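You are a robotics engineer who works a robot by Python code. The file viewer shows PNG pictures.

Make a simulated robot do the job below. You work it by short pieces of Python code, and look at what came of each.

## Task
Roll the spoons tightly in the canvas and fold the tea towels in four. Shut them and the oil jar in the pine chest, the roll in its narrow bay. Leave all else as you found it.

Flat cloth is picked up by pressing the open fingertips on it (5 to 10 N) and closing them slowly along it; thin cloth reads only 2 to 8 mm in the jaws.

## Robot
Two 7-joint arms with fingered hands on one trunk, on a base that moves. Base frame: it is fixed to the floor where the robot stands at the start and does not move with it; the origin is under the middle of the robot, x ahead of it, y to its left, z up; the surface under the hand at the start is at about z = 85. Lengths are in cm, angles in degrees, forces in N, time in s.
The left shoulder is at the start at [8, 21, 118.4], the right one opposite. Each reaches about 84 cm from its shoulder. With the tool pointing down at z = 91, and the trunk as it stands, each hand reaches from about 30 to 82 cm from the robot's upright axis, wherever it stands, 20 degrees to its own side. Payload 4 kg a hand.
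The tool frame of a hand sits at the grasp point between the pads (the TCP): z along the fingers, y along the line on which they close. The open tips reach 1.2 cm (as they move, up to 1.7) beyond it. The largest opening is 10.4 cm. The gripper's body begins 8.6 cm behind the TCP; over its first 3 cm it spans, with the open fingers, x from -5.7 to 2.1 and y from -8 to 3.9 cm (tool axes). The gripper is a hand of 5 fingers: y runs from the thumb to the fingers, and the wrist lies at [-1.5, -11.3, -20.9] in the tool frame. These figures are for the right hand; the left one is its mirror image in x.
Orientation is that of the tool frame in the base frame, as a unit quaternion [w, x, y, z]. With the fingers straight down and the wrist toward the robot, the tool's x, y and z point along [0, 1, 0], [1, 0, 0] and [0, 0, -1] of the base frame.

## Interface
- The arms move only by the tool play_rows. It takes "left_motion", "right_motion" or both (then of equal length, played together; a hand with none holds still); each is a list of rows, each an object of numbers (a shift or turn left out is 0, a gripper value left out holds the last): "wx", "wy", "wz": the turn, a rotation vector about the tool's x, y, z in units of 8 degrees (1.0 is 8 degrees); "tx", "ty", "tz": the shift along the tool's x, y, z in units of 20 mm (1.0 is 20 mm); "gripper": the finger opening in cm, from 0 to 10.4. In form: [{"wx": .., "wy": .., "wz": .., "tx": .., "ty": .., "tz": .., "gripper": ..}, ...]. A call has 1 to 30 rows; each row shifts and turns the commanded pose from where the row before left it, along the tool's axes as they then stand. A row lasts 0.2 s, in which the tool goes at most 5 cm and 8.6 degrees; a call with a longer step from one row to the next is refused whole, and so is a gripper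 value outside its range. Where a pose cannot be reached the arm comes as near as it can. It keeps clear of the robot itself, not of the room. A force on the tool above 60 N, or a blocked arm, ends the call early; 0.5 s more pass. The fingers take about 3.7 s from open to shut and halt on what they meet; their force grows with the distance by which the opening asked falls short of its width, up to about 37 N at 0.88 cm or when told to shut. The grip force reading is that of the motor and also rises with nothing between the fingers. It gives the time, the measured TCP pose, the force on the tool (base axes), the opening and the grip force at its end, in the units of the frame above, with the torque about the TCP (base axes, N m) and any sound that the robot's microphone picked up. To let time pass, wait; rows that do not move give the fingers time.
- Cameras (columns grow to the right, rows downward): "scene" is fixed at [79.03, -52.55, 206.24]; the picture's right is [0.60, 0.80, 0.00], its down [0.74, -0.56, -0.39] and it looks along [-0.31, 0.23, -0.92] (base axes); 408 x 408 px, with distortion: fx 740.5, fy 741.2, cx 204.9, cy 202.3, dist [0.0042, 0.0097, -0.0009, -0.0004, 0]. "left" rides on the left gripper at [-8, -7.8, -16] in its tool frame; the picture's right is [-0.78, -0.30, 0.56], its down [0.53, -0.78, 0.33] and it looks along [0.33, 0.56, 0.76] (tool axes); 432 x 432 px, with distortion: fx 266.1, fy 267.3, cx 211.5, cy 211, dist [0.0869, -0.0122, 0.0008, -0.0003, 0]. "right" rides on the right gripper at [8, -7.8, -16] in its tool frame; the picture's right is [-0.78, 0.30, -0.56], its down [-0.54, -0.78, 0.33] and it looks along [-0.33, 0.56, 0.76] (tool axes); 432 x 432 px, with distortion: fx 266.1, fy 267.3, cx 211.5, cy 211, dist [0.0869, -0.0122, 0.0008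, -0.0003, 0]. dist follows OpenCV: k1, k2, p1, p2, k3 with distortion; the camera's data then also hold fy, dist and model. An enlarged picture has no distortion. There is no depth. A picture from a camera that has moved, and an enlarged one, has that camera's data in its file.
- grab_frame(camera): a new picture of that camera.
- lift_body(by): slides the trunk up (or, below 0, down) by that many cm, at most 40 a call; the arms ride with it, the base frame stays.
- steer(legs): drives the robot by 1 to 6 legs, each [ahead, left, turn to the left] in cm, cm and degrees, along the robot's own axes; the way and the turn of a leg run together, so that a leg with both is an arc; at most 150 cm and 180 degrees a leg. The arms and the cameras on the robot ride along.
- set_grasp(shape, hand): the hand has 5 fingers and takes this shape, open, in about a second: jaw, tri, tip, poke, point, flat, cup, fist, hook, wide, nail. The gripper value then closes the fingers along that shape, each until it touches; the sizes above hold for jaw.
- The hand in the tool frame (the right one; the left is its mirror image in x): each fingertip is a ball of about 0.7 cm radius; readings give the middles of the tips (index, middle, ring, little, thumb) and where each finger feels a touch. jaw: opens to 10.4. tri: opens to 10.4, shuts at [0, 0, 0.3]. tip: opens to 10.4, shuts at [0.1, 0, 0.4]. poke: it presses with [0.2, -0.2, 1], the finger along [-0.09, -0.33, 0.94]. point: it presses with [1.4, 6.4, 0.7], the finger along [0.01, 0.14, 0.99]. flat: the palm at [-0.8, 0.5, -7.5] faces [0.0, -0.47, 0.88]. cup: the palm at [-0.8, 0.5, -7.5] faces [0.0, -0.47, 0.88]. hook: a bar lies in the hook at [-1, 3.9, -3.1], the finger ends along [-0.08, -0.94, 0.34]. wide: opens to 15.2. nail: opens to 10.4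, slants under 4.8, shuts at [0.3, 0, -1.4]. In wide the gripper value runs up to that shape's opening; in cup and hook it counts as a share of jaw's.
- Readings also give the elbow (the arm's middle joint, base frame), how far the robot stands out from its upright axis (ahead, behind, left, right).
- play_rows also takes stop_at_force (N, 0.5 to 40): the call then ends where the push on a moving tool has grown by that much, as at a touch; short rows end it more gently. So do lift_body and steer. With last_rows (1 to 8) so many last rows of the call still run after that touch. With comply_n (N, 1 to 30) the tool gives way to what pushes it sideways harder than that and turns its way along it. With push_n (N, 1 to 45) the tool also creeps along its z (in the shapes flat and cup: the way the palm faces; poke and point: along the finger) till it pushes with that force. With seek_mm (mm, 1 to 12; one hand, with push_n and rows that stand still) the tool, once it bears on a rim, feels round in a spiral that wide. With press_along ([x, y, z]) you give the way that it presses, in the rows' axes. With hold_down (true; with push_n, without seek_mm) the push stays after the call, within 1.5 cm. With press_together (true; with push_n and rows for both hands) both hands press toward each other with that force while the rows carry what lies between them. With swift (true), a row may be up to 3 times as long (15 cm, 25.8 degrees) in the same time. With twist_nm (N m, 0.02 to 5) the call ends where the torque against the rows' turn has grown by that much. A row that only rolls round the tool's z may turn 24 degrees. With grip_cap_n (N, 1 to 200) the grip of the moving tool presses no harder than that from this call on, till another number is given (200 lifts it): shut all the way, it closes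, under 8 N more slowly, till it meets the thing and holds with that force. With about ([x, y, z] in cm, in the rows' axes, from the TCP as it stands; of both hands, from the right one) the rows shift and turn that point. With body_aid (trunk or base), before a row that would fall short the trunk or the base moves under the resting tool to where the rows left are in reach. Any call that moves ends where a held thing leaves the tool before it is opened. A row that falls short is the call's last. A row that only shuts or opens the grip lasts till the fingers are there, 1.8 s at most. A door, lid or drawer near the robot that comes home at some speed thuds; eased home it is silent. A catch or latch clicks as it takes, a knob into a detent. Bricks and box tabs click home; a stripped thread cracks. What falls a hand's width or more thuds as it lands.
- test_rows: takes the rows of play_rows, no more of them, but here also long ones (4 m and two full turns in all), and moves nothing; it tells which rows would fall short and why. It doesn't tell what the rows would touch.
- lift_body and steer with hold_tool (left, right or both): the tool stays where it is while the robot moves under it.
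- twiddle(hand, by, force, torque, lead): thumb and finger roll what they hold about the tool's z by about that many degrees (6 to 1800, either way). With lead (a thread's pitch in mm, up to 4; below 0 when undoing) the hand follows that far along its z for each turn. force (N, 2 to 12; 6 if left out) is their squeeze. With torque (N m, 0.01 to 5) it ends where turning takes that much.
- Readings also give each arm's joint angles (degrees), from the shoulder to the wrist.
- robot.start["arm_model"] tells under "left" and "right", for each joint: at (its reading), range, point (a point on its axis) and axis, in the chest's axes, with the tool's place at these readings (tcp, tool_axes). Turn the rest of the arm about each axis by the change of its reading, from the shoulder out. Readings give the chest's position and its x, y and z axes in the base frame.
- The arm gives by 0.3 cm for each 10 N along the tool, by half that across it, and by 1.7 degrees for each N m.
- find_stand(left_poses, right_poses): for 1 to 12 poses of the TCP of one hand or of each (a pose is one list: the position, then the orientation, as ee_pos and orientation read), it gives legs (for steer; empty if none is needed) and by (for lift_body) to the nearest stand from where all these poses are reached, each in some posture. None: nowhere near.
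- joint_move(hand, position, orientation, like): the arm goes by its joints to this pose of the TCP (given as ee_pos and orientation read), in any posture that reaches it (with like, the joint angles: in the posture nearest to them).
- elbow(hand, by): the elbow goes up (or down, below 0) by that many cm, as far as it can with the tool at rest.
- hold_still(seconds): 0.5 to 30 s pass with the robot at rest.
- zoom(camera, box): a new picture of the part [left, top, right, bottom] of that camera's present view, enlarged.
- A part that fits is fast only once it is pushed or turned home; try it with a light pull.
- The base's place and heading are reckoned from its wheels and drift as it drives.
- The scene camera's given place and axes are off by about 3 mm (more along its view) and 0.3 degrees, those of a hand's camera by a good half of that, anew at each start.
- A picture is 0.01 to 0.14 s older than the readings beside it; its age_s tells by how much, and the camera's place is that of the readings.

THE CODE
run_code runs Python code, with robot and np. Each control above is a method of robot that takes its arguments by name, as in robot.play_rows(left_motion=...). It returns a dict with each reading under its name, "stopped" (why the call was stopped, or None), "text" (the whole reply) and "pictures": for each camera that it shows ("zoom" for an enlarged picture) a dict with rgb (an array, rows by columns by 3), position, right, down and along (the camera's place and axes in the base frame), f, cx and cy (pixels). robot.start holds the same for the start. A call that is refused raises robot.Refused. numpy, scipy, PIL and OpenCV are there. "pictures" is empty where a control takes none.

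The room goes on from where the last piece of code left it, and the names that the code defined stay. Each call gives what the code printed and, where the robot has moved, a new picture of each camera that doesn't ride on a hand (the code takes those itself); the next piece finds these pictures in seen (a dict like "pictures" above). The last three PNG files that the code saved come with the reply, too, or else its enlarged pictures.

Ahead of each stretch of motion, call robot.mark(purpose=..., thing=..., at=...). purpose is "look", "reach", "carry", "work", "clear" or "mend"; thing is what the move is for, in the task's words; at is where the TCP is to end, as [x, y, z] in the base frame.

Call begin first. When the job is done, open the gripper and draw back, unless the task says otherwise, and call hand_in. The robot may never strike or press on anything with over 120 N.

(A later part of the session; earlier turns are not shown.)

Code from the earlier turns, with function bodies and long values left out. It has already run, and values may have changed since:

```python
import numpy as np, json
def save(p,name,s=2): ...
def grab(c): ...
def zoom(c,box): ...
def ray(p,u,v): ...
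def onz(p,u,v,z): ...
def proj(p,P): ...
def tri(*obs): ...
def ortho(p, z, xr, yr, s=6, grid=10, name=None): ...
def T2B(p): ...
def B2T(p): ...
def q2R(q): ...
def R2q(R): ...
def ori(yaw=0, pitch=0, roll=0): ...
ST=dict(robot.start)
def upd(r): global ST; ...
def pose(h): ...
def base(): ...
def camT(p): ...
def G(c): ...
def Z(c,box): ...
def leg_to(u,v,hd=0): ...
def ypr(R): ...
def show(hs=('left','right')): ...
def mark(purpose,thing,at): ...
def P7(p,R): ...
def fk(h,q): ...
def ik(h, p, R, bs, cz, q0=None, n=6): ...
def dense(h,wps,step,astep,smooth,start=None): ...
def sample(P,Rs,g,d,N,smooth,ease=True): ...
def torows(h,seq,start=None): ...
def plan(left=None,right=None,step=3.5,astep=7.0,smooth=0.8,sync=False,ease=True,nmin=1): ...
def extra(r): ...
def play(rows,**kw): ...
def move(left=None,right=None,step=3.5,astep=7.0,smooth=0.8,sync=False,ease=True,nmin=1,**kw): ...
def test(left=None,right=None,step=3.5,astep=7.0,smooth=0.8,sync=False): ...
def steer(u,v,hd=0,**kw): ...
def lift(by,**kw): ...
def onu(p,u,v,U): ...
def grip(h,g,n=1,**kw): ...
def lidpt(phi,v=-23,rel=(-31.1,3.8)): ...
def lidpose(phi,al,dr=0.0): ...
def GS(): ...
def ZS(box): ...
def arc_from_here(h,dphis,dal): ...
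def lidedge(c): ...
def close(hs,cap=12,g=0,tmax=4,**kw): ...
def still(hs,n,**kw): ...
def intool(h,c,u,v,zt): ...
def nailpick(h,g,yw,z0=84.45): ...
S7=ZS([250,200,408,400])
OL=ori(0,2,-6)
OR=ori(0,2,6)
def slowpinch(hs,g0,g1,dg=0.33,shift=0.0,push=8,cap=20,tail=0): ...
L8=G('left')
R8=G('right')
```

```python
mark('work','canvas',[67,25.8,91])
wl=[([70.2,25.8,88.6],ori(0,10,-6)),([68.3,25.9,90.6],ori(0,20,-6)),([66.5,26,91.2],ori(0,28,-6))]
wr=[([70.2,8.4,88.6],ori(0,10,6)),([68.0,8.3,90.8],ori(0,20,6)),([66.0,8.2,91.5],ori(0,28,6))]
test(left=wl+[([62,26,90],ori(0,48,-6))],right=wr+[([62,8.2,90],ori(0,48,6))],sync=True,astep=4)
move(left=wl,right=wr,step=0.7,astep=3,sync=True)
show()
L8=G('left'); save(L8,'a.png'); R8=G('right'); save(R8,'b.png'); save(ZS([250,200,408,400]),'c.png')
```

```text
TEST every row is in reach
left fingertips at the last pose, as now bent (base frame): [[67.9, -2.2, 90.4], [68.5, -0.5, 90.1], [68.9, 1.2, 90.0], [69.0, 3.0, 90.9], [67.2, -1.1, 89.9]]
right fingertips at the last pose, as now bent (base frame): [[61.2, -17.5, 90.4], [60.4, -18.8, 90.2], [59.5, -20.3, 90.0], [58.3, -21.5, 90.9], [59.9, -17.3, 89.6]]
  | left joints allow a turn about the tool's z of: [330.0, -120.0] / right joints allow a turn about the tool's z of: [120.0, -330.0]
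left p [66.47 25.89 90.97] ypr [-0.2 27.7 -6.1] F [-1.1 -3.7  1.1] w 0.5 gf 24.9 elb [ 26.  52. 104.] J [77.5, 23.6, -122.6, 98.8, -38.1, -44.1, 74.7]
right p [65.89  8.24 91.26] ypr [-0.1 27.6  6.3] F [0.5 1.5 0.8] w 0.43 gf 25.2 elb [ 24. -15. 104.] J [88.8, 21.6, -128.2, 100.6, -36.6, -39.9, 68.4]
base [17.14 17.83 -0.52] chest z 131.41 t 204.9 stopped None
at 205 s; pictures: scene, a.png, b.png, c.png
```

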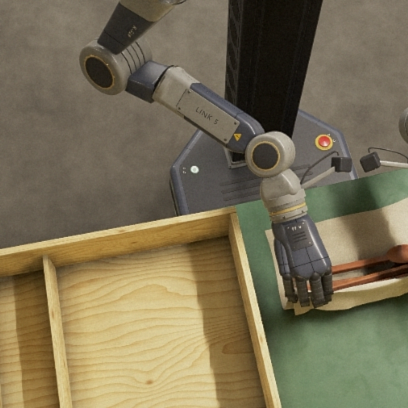

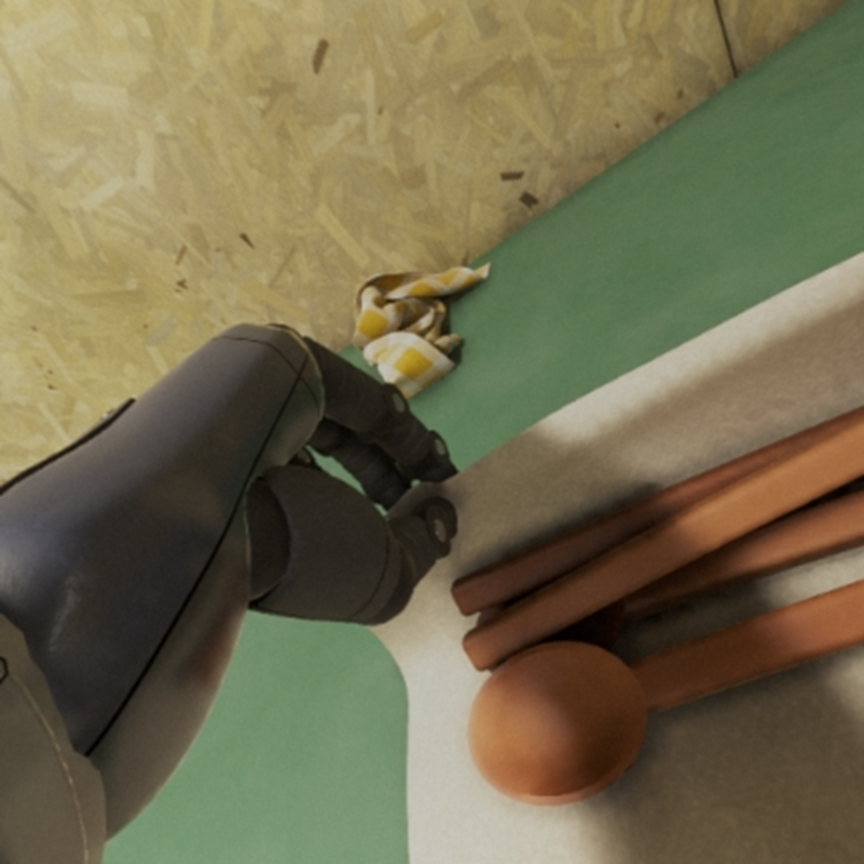

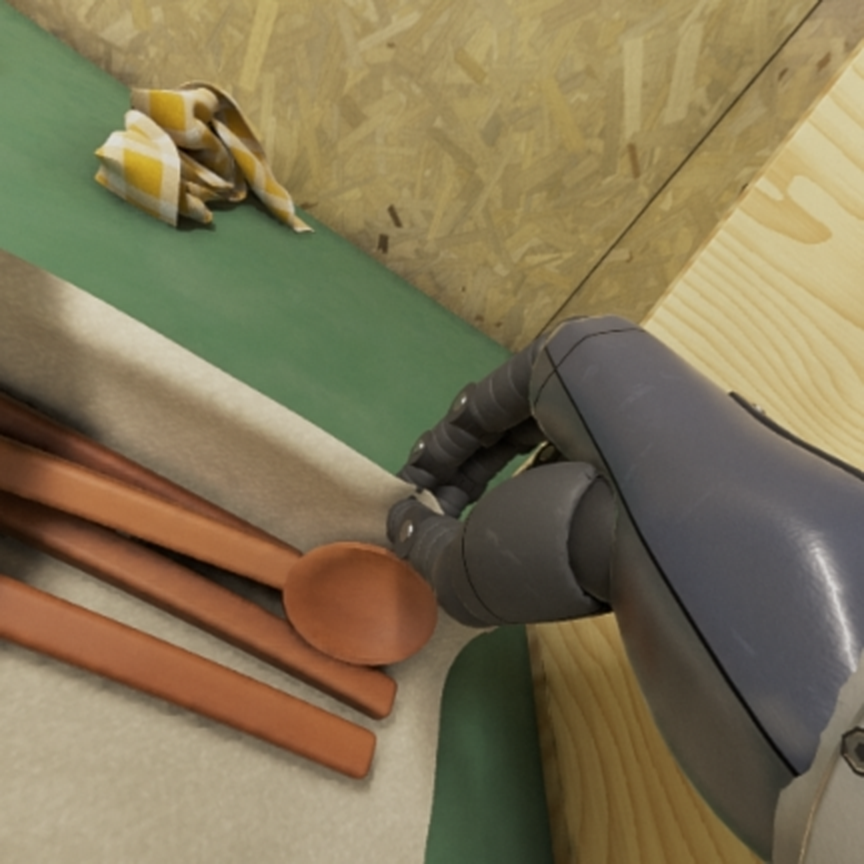

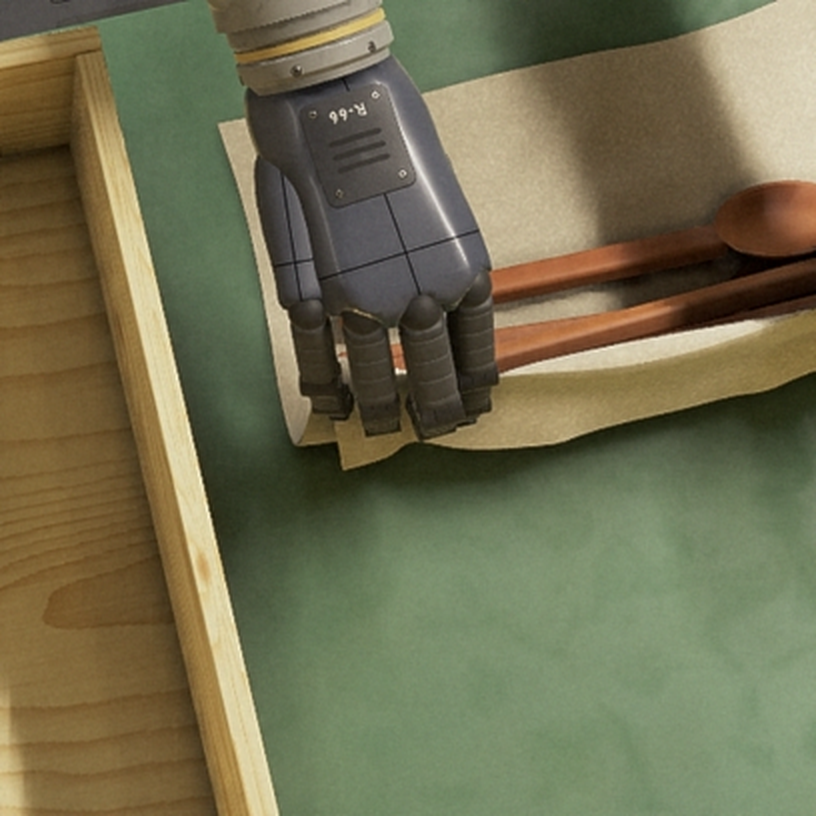

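```python
ortho(L8,86.2,(52,72),(0,35),24,grid=5,name='a.png'); ortho(R8,86.2,(52,72),(0,35),24,grid=5,name='b.png')
S8=ZS([250,200,408,400]); ortho(S8,86.2,(46,72),(0,35),24,grid=5,name='c.png')
```

```text
at 205 s; pictures: a.png, b.png, c.png
```

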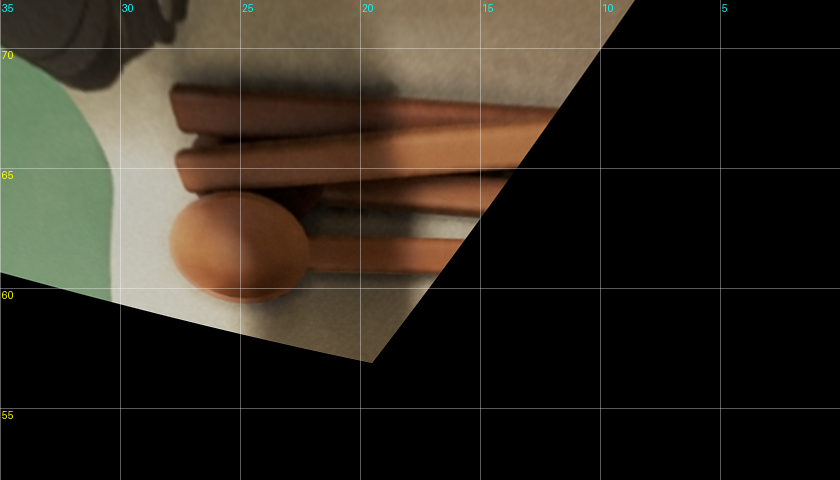

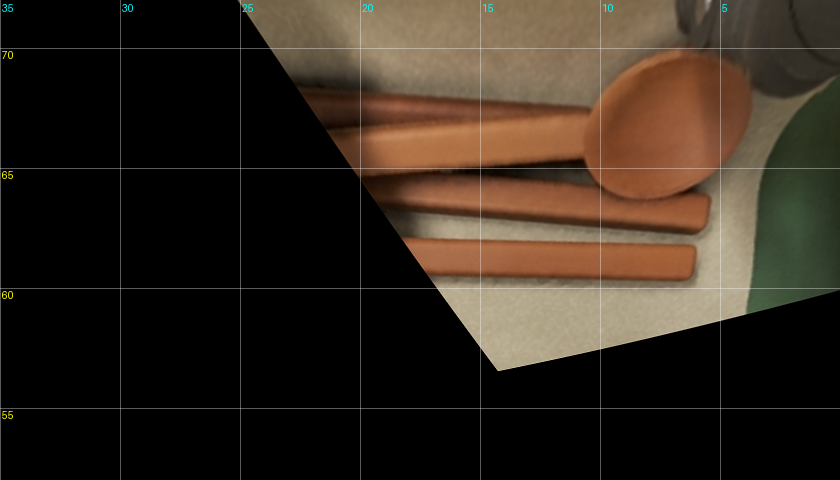

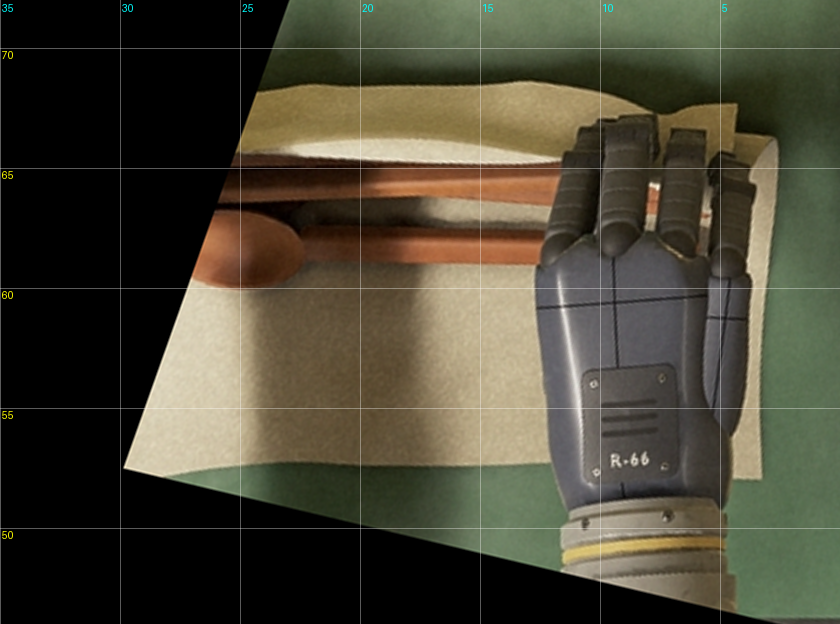

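```python
mark('work','canvas',[61.3,26,89.6])
wl=[([64.2,26,91.0],ori(0,33,-6)),([62.5,26,90.3],ori(0,37,-6)),([61.2,26,89.6],ori(0,40,-6))]
wr=[([64.0,8.2,91.3],ori(0,33,6)),([62.4,8.2,90.7],ori(0,37,6)),([61.2,8.2,89.9],ori(0,40,6))]
move(left=wl,right=wr,step=0.6,astep=3,sync=True)
show()
L8=G('left'); save(L8,'a.png'); R8=G('right'); save(R8,'b.png'); S8=ZS([250,190,408,348]); save(S8,'c.png')
```

```text
| left joints allow a turn about the tool's z of: [320.0, -190.0] / right joints allow a turn about the tool's z of: [190.0, -310.0]
left p [61.12 25.94 89.62] ypr [-0.2 39.8 -5.8] F [ 0.1 -4.9  1.6] w 0.36 gf 24.9 elb [ 27.  56. 106.] J [81.9, 31.0, -146.9, 96.3, -69.9, -56.2, 109.6]
right p [61.2   8.24 89.89] ypr [ 0.3 40.2  5.9] F [-1.5  4.   2.3] w 0.43 gf 25.3 elb [ 26. -21. 107.] J [83.0, 33.3, -147.0, 97.2, -70.5, -54.4, 111.1]
base [17.14 17.83 -0.52] chest z 131.33 t 207.6 stopped None
at 208 s; pictures: scene, a.png, b.png, c.png
```

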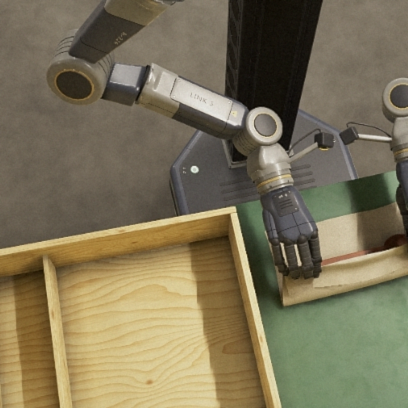

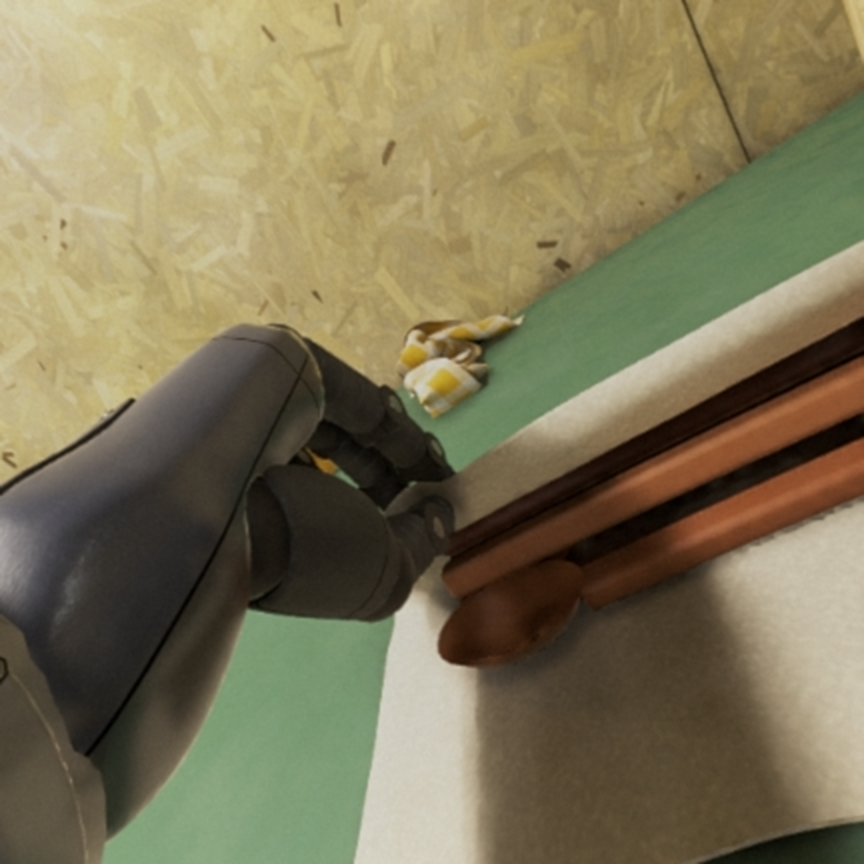

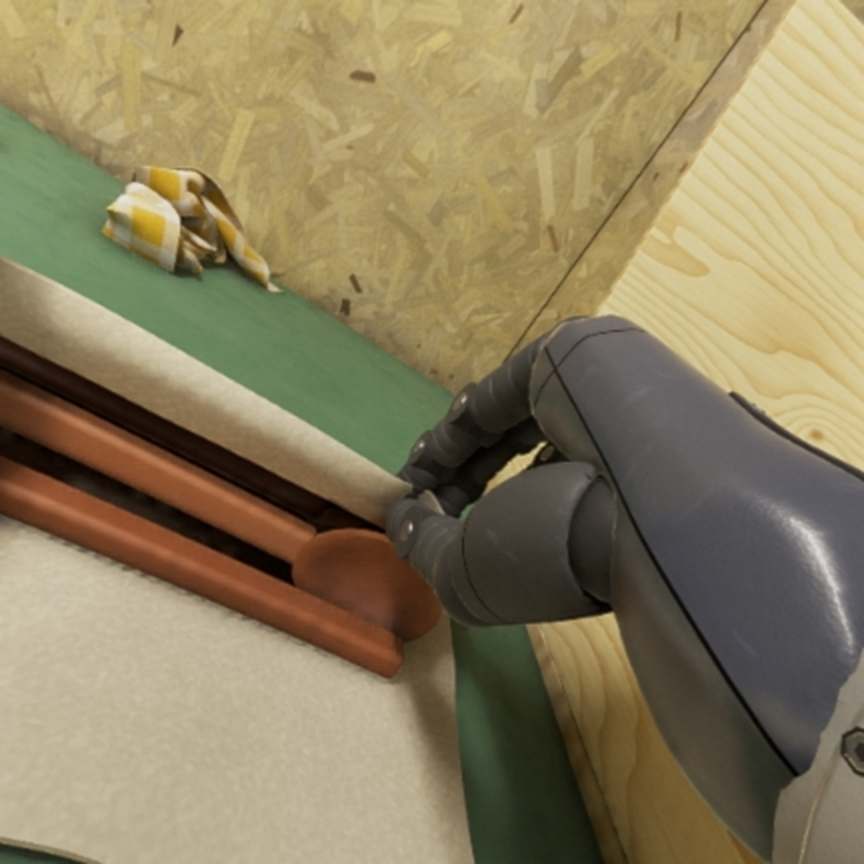

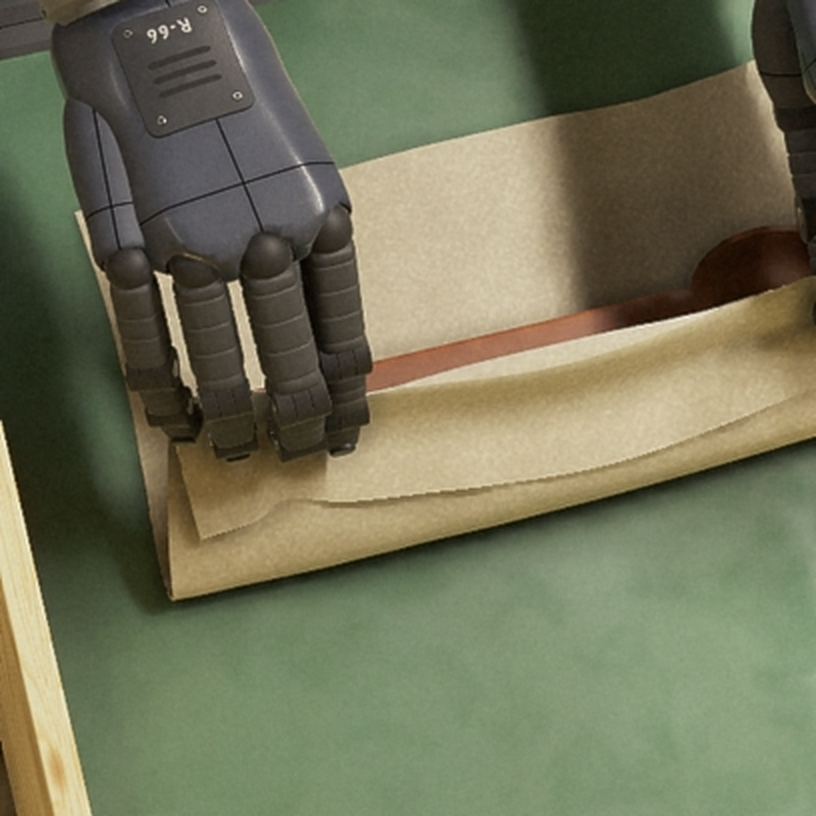

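```python
ortho(S8,86.2,(46,72),(0,35),24,grid=5,name='c.png')
ortho(L8,85.2,(48,68),(0,35),24,grid=5,name='a.png'); ortho(R8,85.2,(48,68),(0,35),24,grid=5,name='b.png')
for cz in (125,131):
  for bu in (5,10,17):
    print(cz,bu); q=[40,32,-80,85,5,-55,48]
    for p,o in [((63,9,87.5),(0,-35,8)),((61,9,87.5),(0,0,8)),((59,9,88),(0,25,8)),((57,9,88),(0,50,8))]:
        r=ik('right',p,ori(*o),(bu,17.8,0),cz,q0=q,n=1); q=r[1]; print('  ',o,r)
```

```text
125 5
   (0, -35, 8) (np.float64(0.0), array([  8.,  62., -52.,  39.,  49., -84.,  27.]), array([ 38.,  -8., 110.]))
   (0, 0, 8) (np.float64(0.0), array([ 28.,  34., -60.,  85.,  15., -68.,  38.]), array([ 26., -12., 100.]))
   (0, 25, 8) (np.float64(0.0), array([ 37.,   3., -55.,  97., -13., -38.,  26.]), array([12., -5., 95.]))
   (0, 50, 8) (np.float64(0.0), array([ 41., -17., -45.,  90., -20.,   9.,  13.]), array([ 4.,  2., 97.]))
125 10
   (0, -35, 8) (np.float64(0.0), array([ 16.,  55., -58.,  59.,  49., -89.,  35.]), array([ 40., -11., 107.]))
   (0, 0, 8) (np.float64(0.0), array([ 39.,  30., -72.,  96.,  12., -71.,  41.]), array([ 28., -14.,  99.]))
   (0, 25, 8) (np.float64(0.0), array([  71.,   31., -117.,  106.,  -25.,  -50.,   71.]), array([ 21., -19., 100.]))
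   (0, 50, 8) (np.float64(0.0), array([  68.,   39., -140.,   96.,  -73.,  -63.,  120.]), array([ 24., -22., 103.]))
125 17
   (0, -35, 8) (np.float64(0.0), array([ 27.,  47., -64.,  79.,  46., -95.,  43.]), array([ 43., -14., 104.]))
   (0, 0, 8) (np.float64(0.0), array([  58.,   35., -100.,  110.,   11.,  -72.,   56.]), array([ 33., -19., 101.]))
   (0, 25, 8) (np.float64(0.0), array([  73.,   42., -136.,  115.,  -35.,  -61.,   90.]), array([ 30., -24., 104.]))
   (0, 50, 8) (np.float64(3.22), array([  43.,   45., -144.,  102.,  -55.,  -94.,  119.]), array([ 40., -19., 105.]))
131 5
   (0, -35, 8) (np.float64(0.0), array([  4.,  59., -51.,  30.,  49., -76.,  23.]), array([ 38.,  -6., 115.]))
   (0, 0, 8) (np.float64(0.0), array([ 25.,  27., -55.,  78.,  10., -58.,  34.]), array([ 24., -10., 104.]))
   (0, 25, 8) (np.float64(0.0), array([ 32.,   1., -48.,  87., -17., -27.,  29.]), array([ 11.,  -4., 101.]))
   (0, 50, 8) (np.float64(0.0), array([ 47., -15., -49.,  76., -15.,  20.,   8.]), array([  6.,   2., 102.]))
131 10
   (0, -35, 8) (np.float64(0.0), array([ 15.,  51., -59.,  51.,  47., -81.,  32.]), array([ 39., -10., 112.]))
   (0, 0, 8) (np.float64(0.0), array([ 38.,  20., -67.,  89.,   6., -61.,  35.]), array([ 24., -10., 103.]))
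   (0, 25, 8) (np.float64(0.0), array([  75.,   27., -122.,   95.,  -35.,  -41.,   79.]), array([ 20., -18., 105.]))
   (0, 50, 8) (np.float64(0.0), array([  66.,   33., -140.,   82.,  -80.,  -63.,  130.]), array([ 24., -20., 107.]))
131 17
   (0, -35, 8) (np.float64(0.0), array([ 26.,  42., -67.,  72.,  42., -86.,  39.]), array([ 42., -13., 108.]))
   (0, 0, 8) (np.float64(0.0), array([  62.,   33., -109.,  102.,    5.,  -62.,   59.]), array([ 31., -19., 106.]))
   (0, 25, 8) (np.float64(0.0), array([  74.,   38., -141.,  104.,  -43.,  -55.,  100.]), array([ 29., -23., 109.]))
   (0, 50, 8) (np.float64(3.63), array([  40.,   37., -144.,   85.,  -59.,  -92.,  127.]), array([ 39., -16., 108.]))
at 208 s; pictures: c.png, a.png, b.png
```

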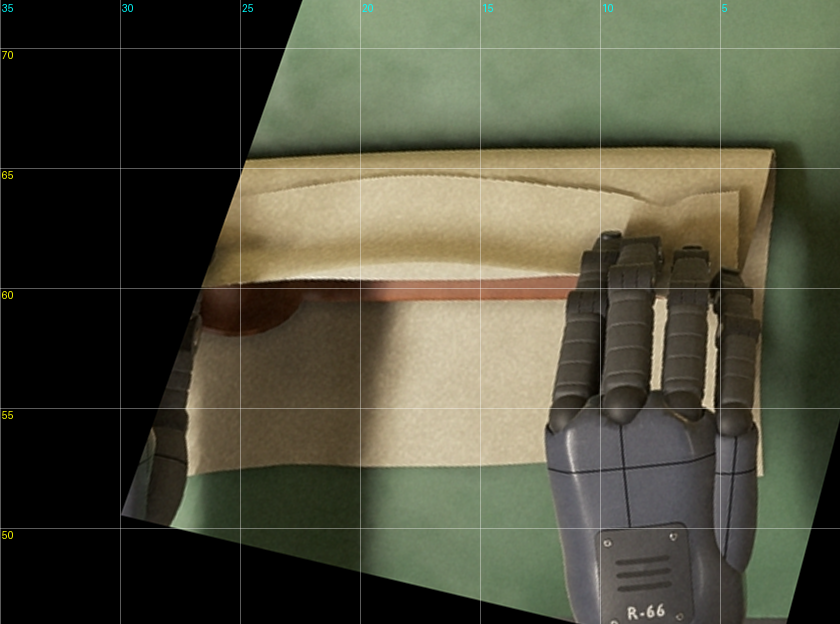

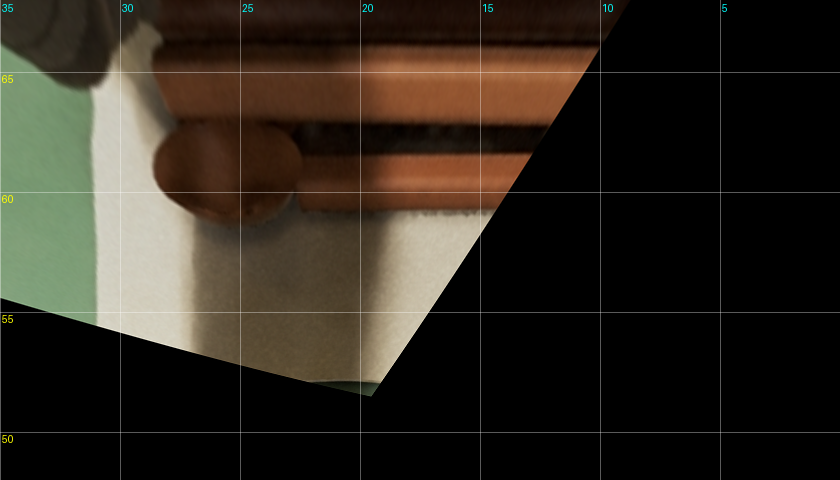

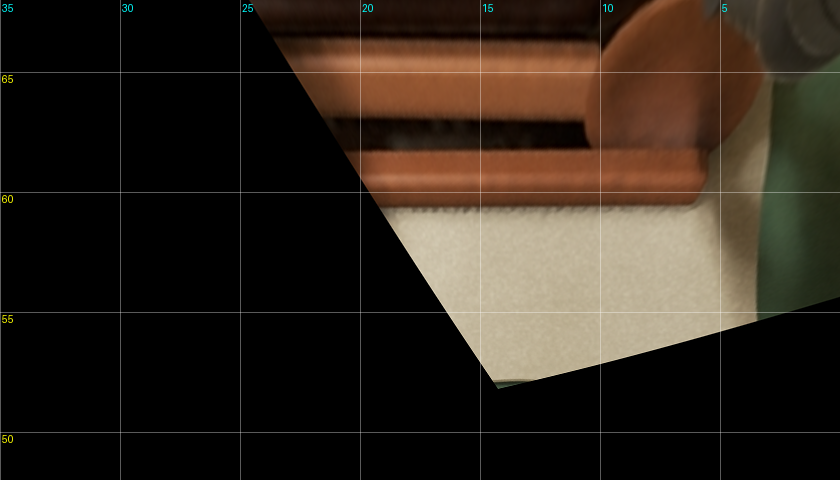

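```python
mark('work','canvas',[59.6,26,88.9])
steer(7.5,17.8,0,hold_tool='both')
show()
wl=[([60.4,25.8,89.3],ori(0,42,-6)),([59.6,25.8,88.8],ori(0,44,-6))]
wr=[([60.6,8.3,89.6],ori(0,42,6)),([59.9,8.3,89.2],ori(0,44,6))]
test(left=wl,right=wr,sync=True,astep=4)
move(left=wl,right=wr,step=0.5,astep=3,sync=True)
show()
L8=G('left'); save(L8,'a.png'); R8=G('right'); save(R8,'b.png'); S8=ZS([250,190,408,348]); save(S8,'c.png')
```

```text
left p [61.01 25.89 89.58] ypr [-0.  39.8 -5.8] F [-2.2 -5.   0.6] w 0.36 gf 24.8 elb [ 18.  50. 104.] J [68.6, 20.6, -114.6, 84.2, -67.7, -36.8, 100.6]
right p [61.06  8.24 89.84] ypr [ 0.3 40.1  6. ] F [-0.5  1.5  0.1] w 0.43 gf 25.5 elb [ 19. -17. 105.] J [69.4, 25.4, -117.8, 85.5, -66.1, -38.3, 104.0]
base [ 7.06 17.99  0.08] chest z 131.44 t 210.3 stopped None
TEST every row is in reach
left fingertips at the last pose, as now bent (base frame): [[65.8, -1.4, 89.4], [66.3, 0.4, 89.2], [66.6, 2.1, 89.0], [66.7, 3.8, 89.9], [65.0, -0.3, 89.1]]
right fingertips at the last pose, as now bent (base frame): [[59.4, -16.5, 89.9], [58.6, -17.6, 89.5], [57.6, -19.2, 89.4], [56.4, -20.3, 90.3], [58.2, -16.3, 89.2]]
  | left joints allow a turn about the tool's z of: [120.0, -130.0] / right joints allow a turn about the tool's z of: [130.0, -120.0]
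left p [59.64 25.8  88.86] ypr [ 0.4 43.9 -6.4] F [-1.2 -1.1  1.2] w 0.27 gf 24.6 elb [ 18.  51. 104.] J [70.8, 22.0, -122.2, 81.8, -78.9, -41.8, 113.8]
right p [59.86  8.28 89.16] ypr [ 0.  43.8  5.9] F [-0.6  0.1  1.2] w 0.38 gf 11.9 elb [ 18. -17. 105.] J [71.4, 25.7, -123.8, 83.3, -76.3, -42.6, 114.4]
base [ 7.07 17.99  0.08] chest z 131.44 t 211.7 stopped None
at 212 s; pictures: scene, a.png, b.png, c.png
```

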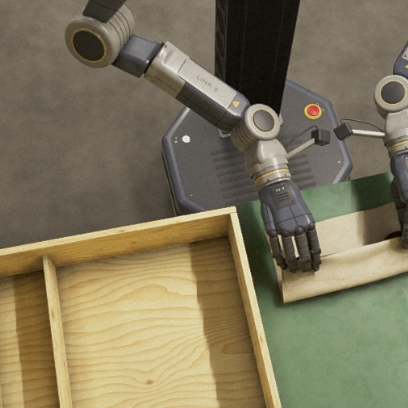

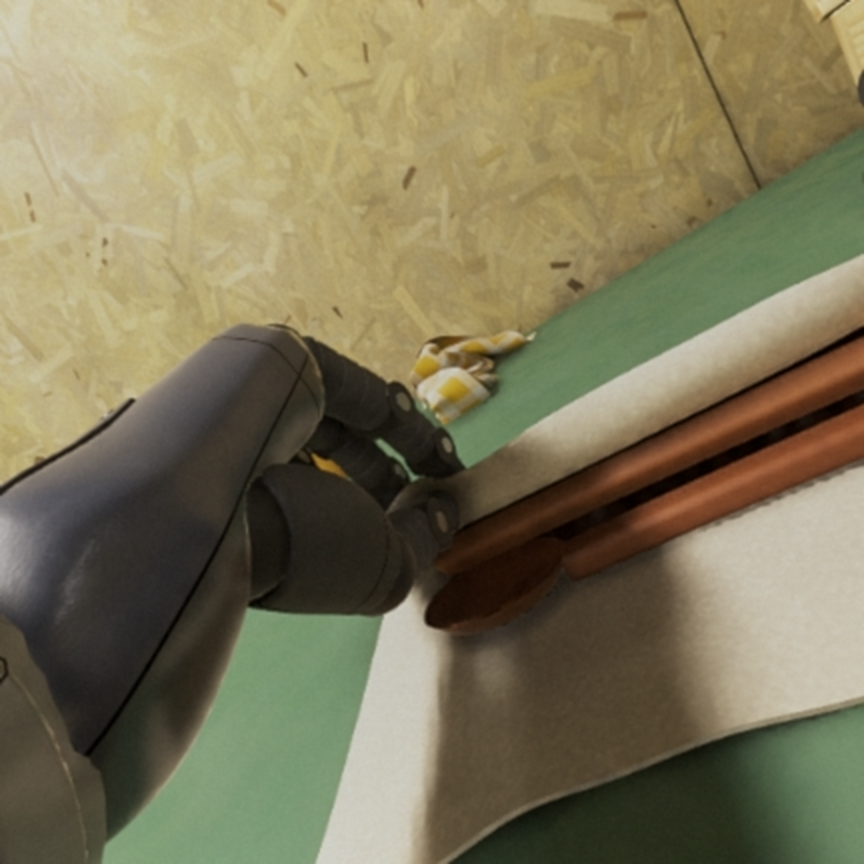

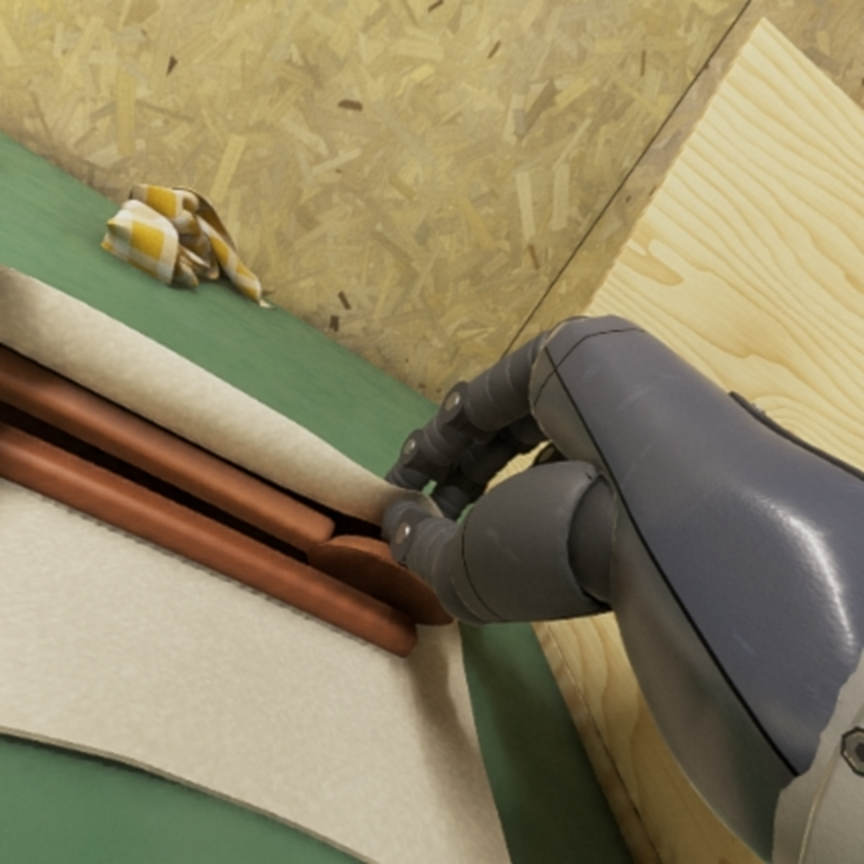

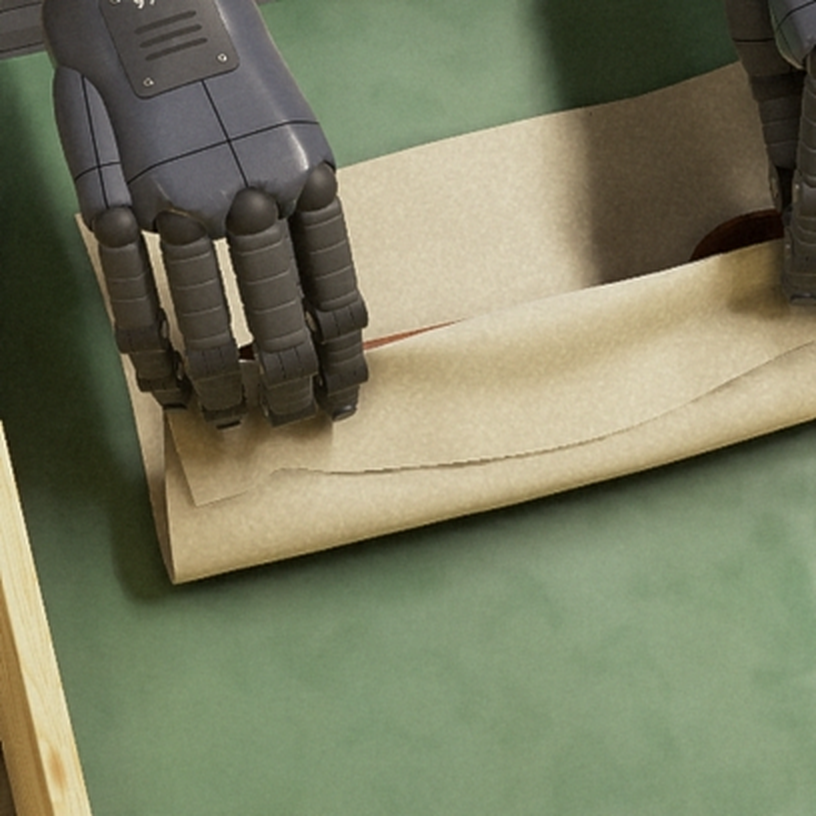

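```python
pl,Rl=pose('left');pr,Rr=pose('right')
def openrows(h,g0,g1,dworld,n):
    p,R=pose(h); t=R.T@np.array(dworld,float)/2/n
    return [dict(tx=float(t[0]),ty=float(t[1]),tz=float(t[2]),gripper=round(max(1.3,g0+(g1-g0)*(k+1)/n),2)) for k in range(n)]
mark('work','canvas',pl+[0,0,2])
r=upd(robot.play_rows(left_motion=openrows('left',0.5,6,[0,0,2.0],10),right_motion=openrows('right',0.5,6,[0,0,1.8],10))); extra(r)
show()
L8=G('left'); save(L8,'a.png'); R8=G('right'); save(R8,'b.png'); S8=ZS([250,190,408,348]); save(S8,'c.png')
```

```text
| left joints allow a turn about the tool's z of: [320.0, -130.0] / right joints allow a turn about the tool's z of: [130.0, -120.0]
left p [59.64 25.76 90.79] ypr [-0.1 43.9 -5.7] F [-1.8 -0.9 -0.4] w 5.9 gf 0.2 elb [ 17.  51. 104.] J [71.9, 22.8, -122.6, 86.0, -74.6, -41.9, 108.0]
right p [59.88  8.27 91.03] ypr [-0.  43.8  5.8] F [-1.2 -0.7  2.2] w 5.84 gf 0.1 elb [ 18. -17. 105.] J [72.5, 26.5, -123.9, 87.3, -72.4, -42.6, 109.5]
base [ 7.07 17.99  0.08] chest z 131.44 t 214.4 stopped None
at 214 s; pictures: scene, a.png, b.png, c.png
```

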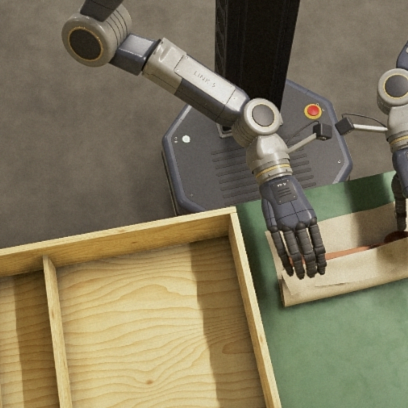

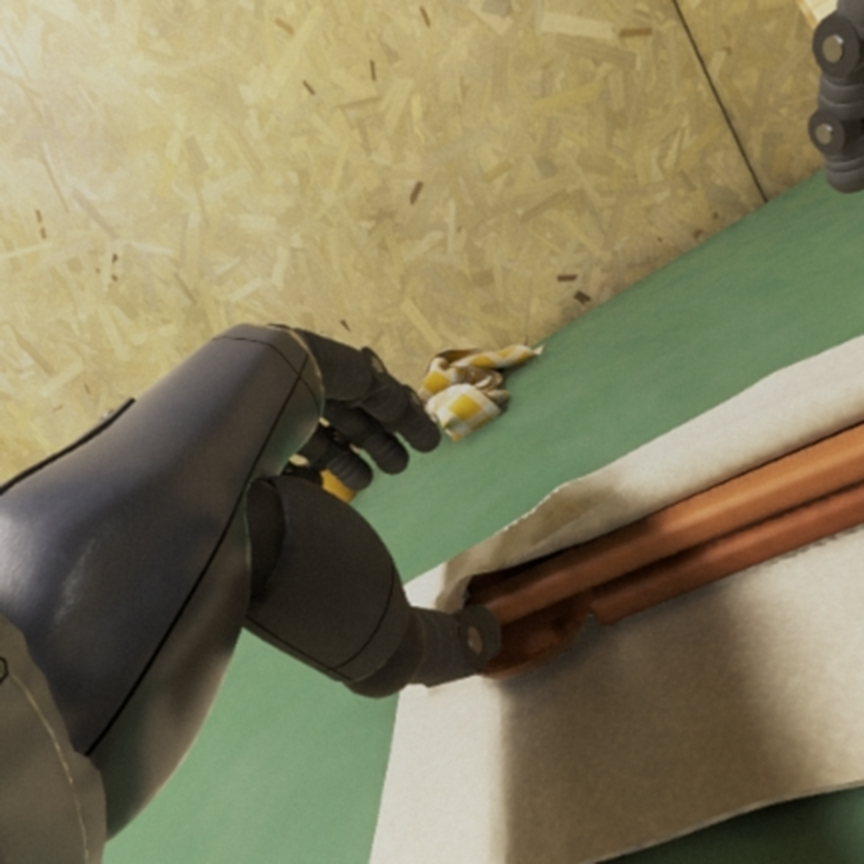

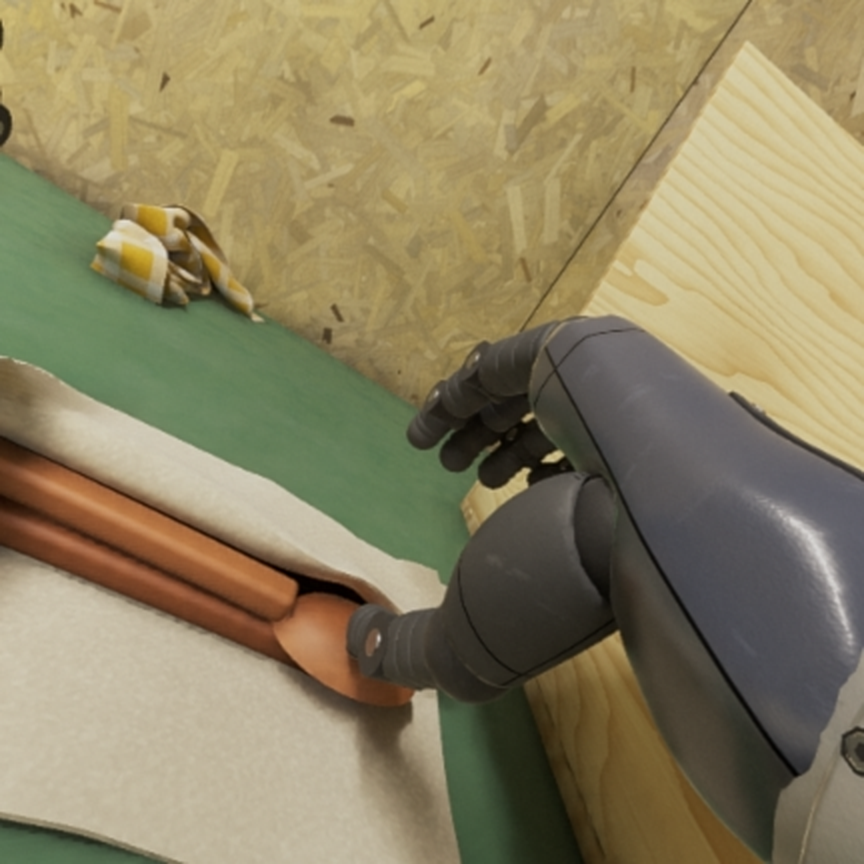

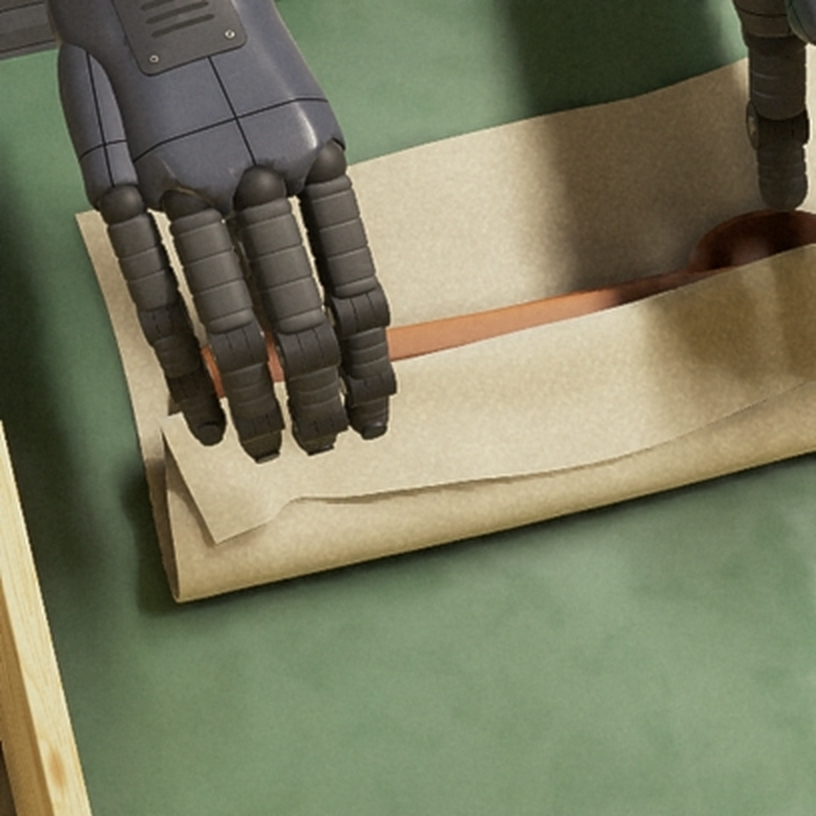

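```python
def bytip(tip,R,loc): return np.array(tip,float)-R@np.array(loc,float)
TH_=[0,-5.9,0.2]
OL=ori(0,10,-9); OR=ori(0,10,9)
pl,Rl=pose('left');pr,Rr=pose('right')
wl=[(pl+[0.5,0,3],ori(0,38,-7),10.4),(bytip([62.5,24.8,92.5],OL,TH_),OL)]
wr=[(pr+[0.5,0,3],ori(0,38,7),10.4),(bytip([62.5,9.8,92.5],OR,TH_),OR)]
test(left=wl,right=wr,sync=True)
```

```text
TEST every row is in reach
left fingertips at the last pose, as now bent (base frame): [[75.6, -6.8, 94.1], [76.3, -5.2, 93.9], [77.1, -3.7, 94.0], [77.8, -2.2, 95.0], [69.1, -3.2, 92.8]]
right fingertips at the last pose, as now bent (base frame): [[70.1, -19.3, 94.1], [69.4, -20.9, 93.8], [68.8, -22.5, 94.0], [68.2, -24.0, 95.0], [63.1, -16.9, 92.8]]
at 214 s; pictures: scene
```

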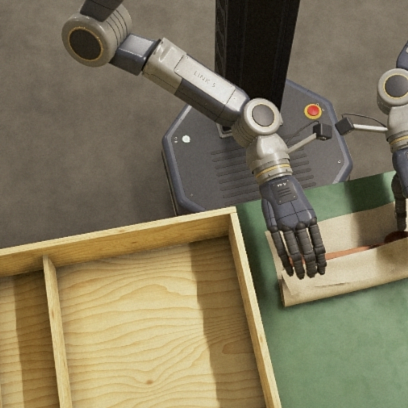

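```python
wl=[(pl+[0,0,3.2],ori(0,40,-6.5),8),(pl+[3,-0.3,4.5],ori(0,28,-8),10.4),(bytip([62.5,24.8,92.5],OL,TH_),OL)]
wr=[(pr+[0,0,3.2],ori(0,40,6.5),8),(pr+[3,0.3,4.5],ori(0,28,8),10.4),(bytip([62.5,9.8,92.5],OR,TH_),OR)]
mark('reach','canvas',wl[-1][0])
move(left=wl,right=wr,step=1.8,astep=5,sync=True)
show()
L9=G('left'); save(L9,'a.png'); R9=G('right'); save(R9,'b.png'); S9=ZS([250,190,408,348]); save(S9,'c.png')
```

```text
| left joints allow a turn about the tool's z of: [30.0, -120.0] / right joints allow a turn about the tool's z of: [130.0, -30.0]
left p [68.29 24.78 93.78] ypr [-0.2 10.  -9.1] F [-0.7 -0.2  2.6] w 9.89 gf 0.1 elb [ 33.  52. 111.] J [30.9, 47.9, -81.2, 79.0, 14.6, -51.6, 58.7]
right p [68.26  9.81 93.74] ypr [-0.  10.1  9.1] F [ 0.1 -0.4 -0.7] w 10.19 gf 0.1 elb [ 34. -18. 113.] J [33.8, 51.3, -86.6, 80.0, 16.1, -50.5, 62.8]
base [ 7.07 17.99  0.08] chest z 131.51 t 216.6 stopped None
at 217 s; pictures: scene, a.png, b.png, c.png
```

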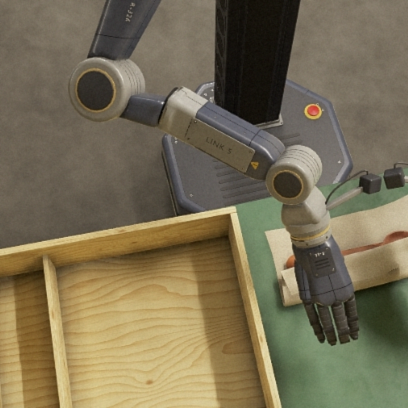

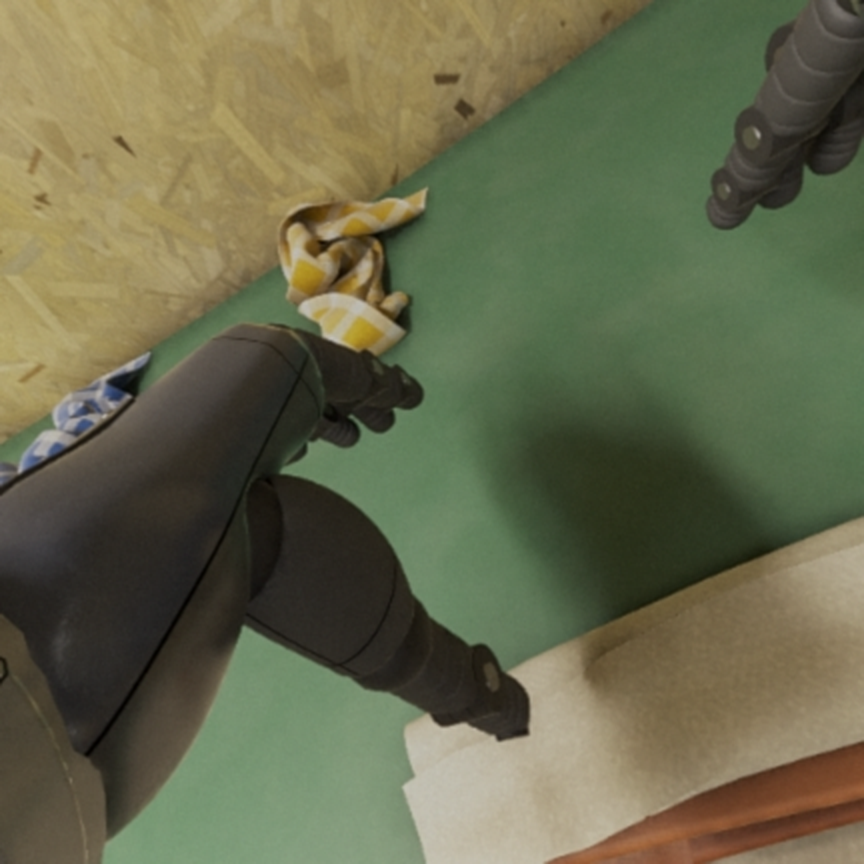

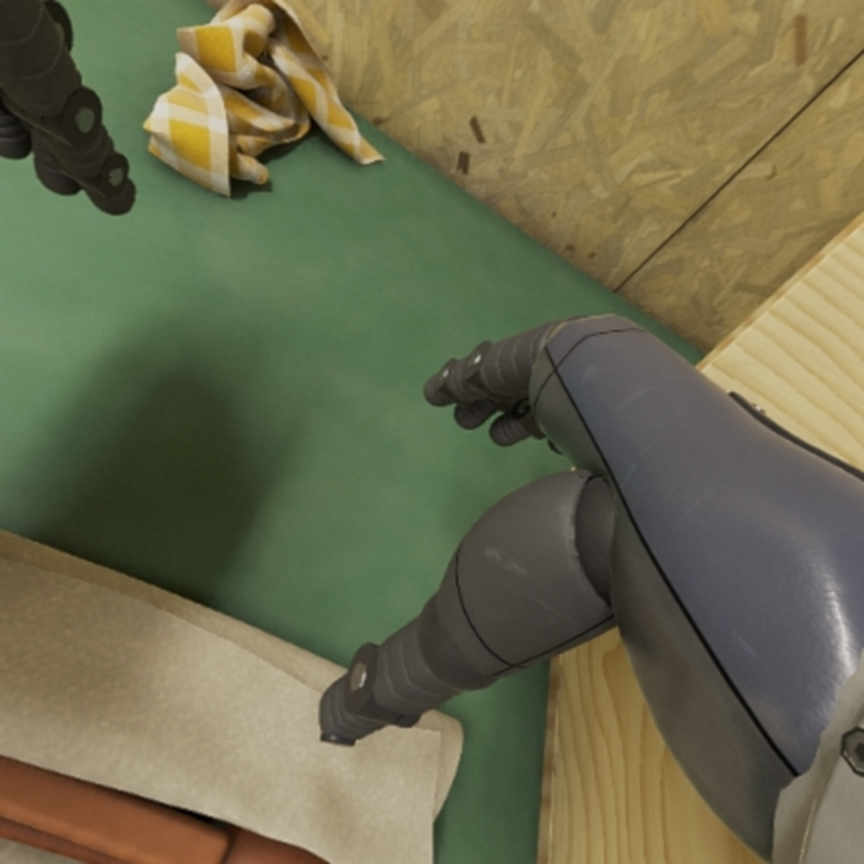

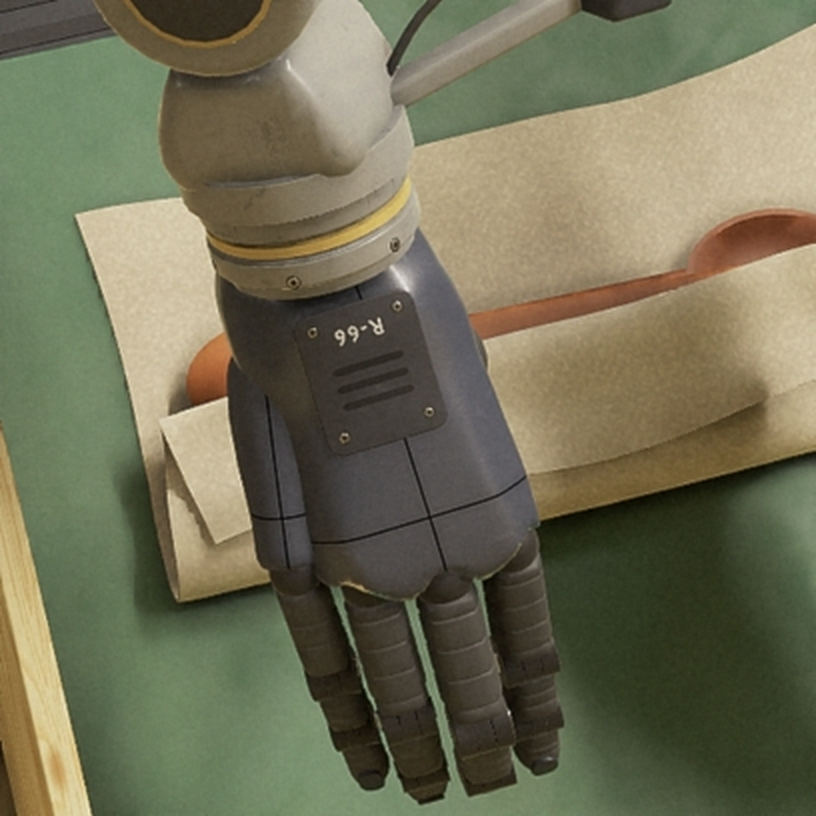

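```python
print('R corner',tri((S9,217/2,543/2),(R9,440/2,731/2)))
print('L notch',tri((S9,765/2,403/2),(L9,590/2,668/2)))
print('D neck',tri((R8,297/2,590/2),(R9,235/2,832/2)))
print('L corner',tri((L9,403/2,787/2),(L8,445/2,563/2)))
ortho(L9,88.0,(55,70),(0,35),24,grid=5,name='a.png'); ortho(R9,88,(55,70),(0,35),24,grid=5,name='b.png'); ortho(S8,88,(50,70),(0,35),24,grid=5,name='c.png')
```

```text
R corner (array([64.53,  4.3 , 87.79]), [0.23, 0.23])
L notch (array([64.11, 22.89, 87.28]), [0.29, 0.29])
D neck (array([59.67, 10.39, 87.02]), [0.05, 0.05])
L corner (array([62.63, 28.84, 88.35]), [1.49, 1.49])
at 217 s; pictures: a.png, b.png, c.png
```

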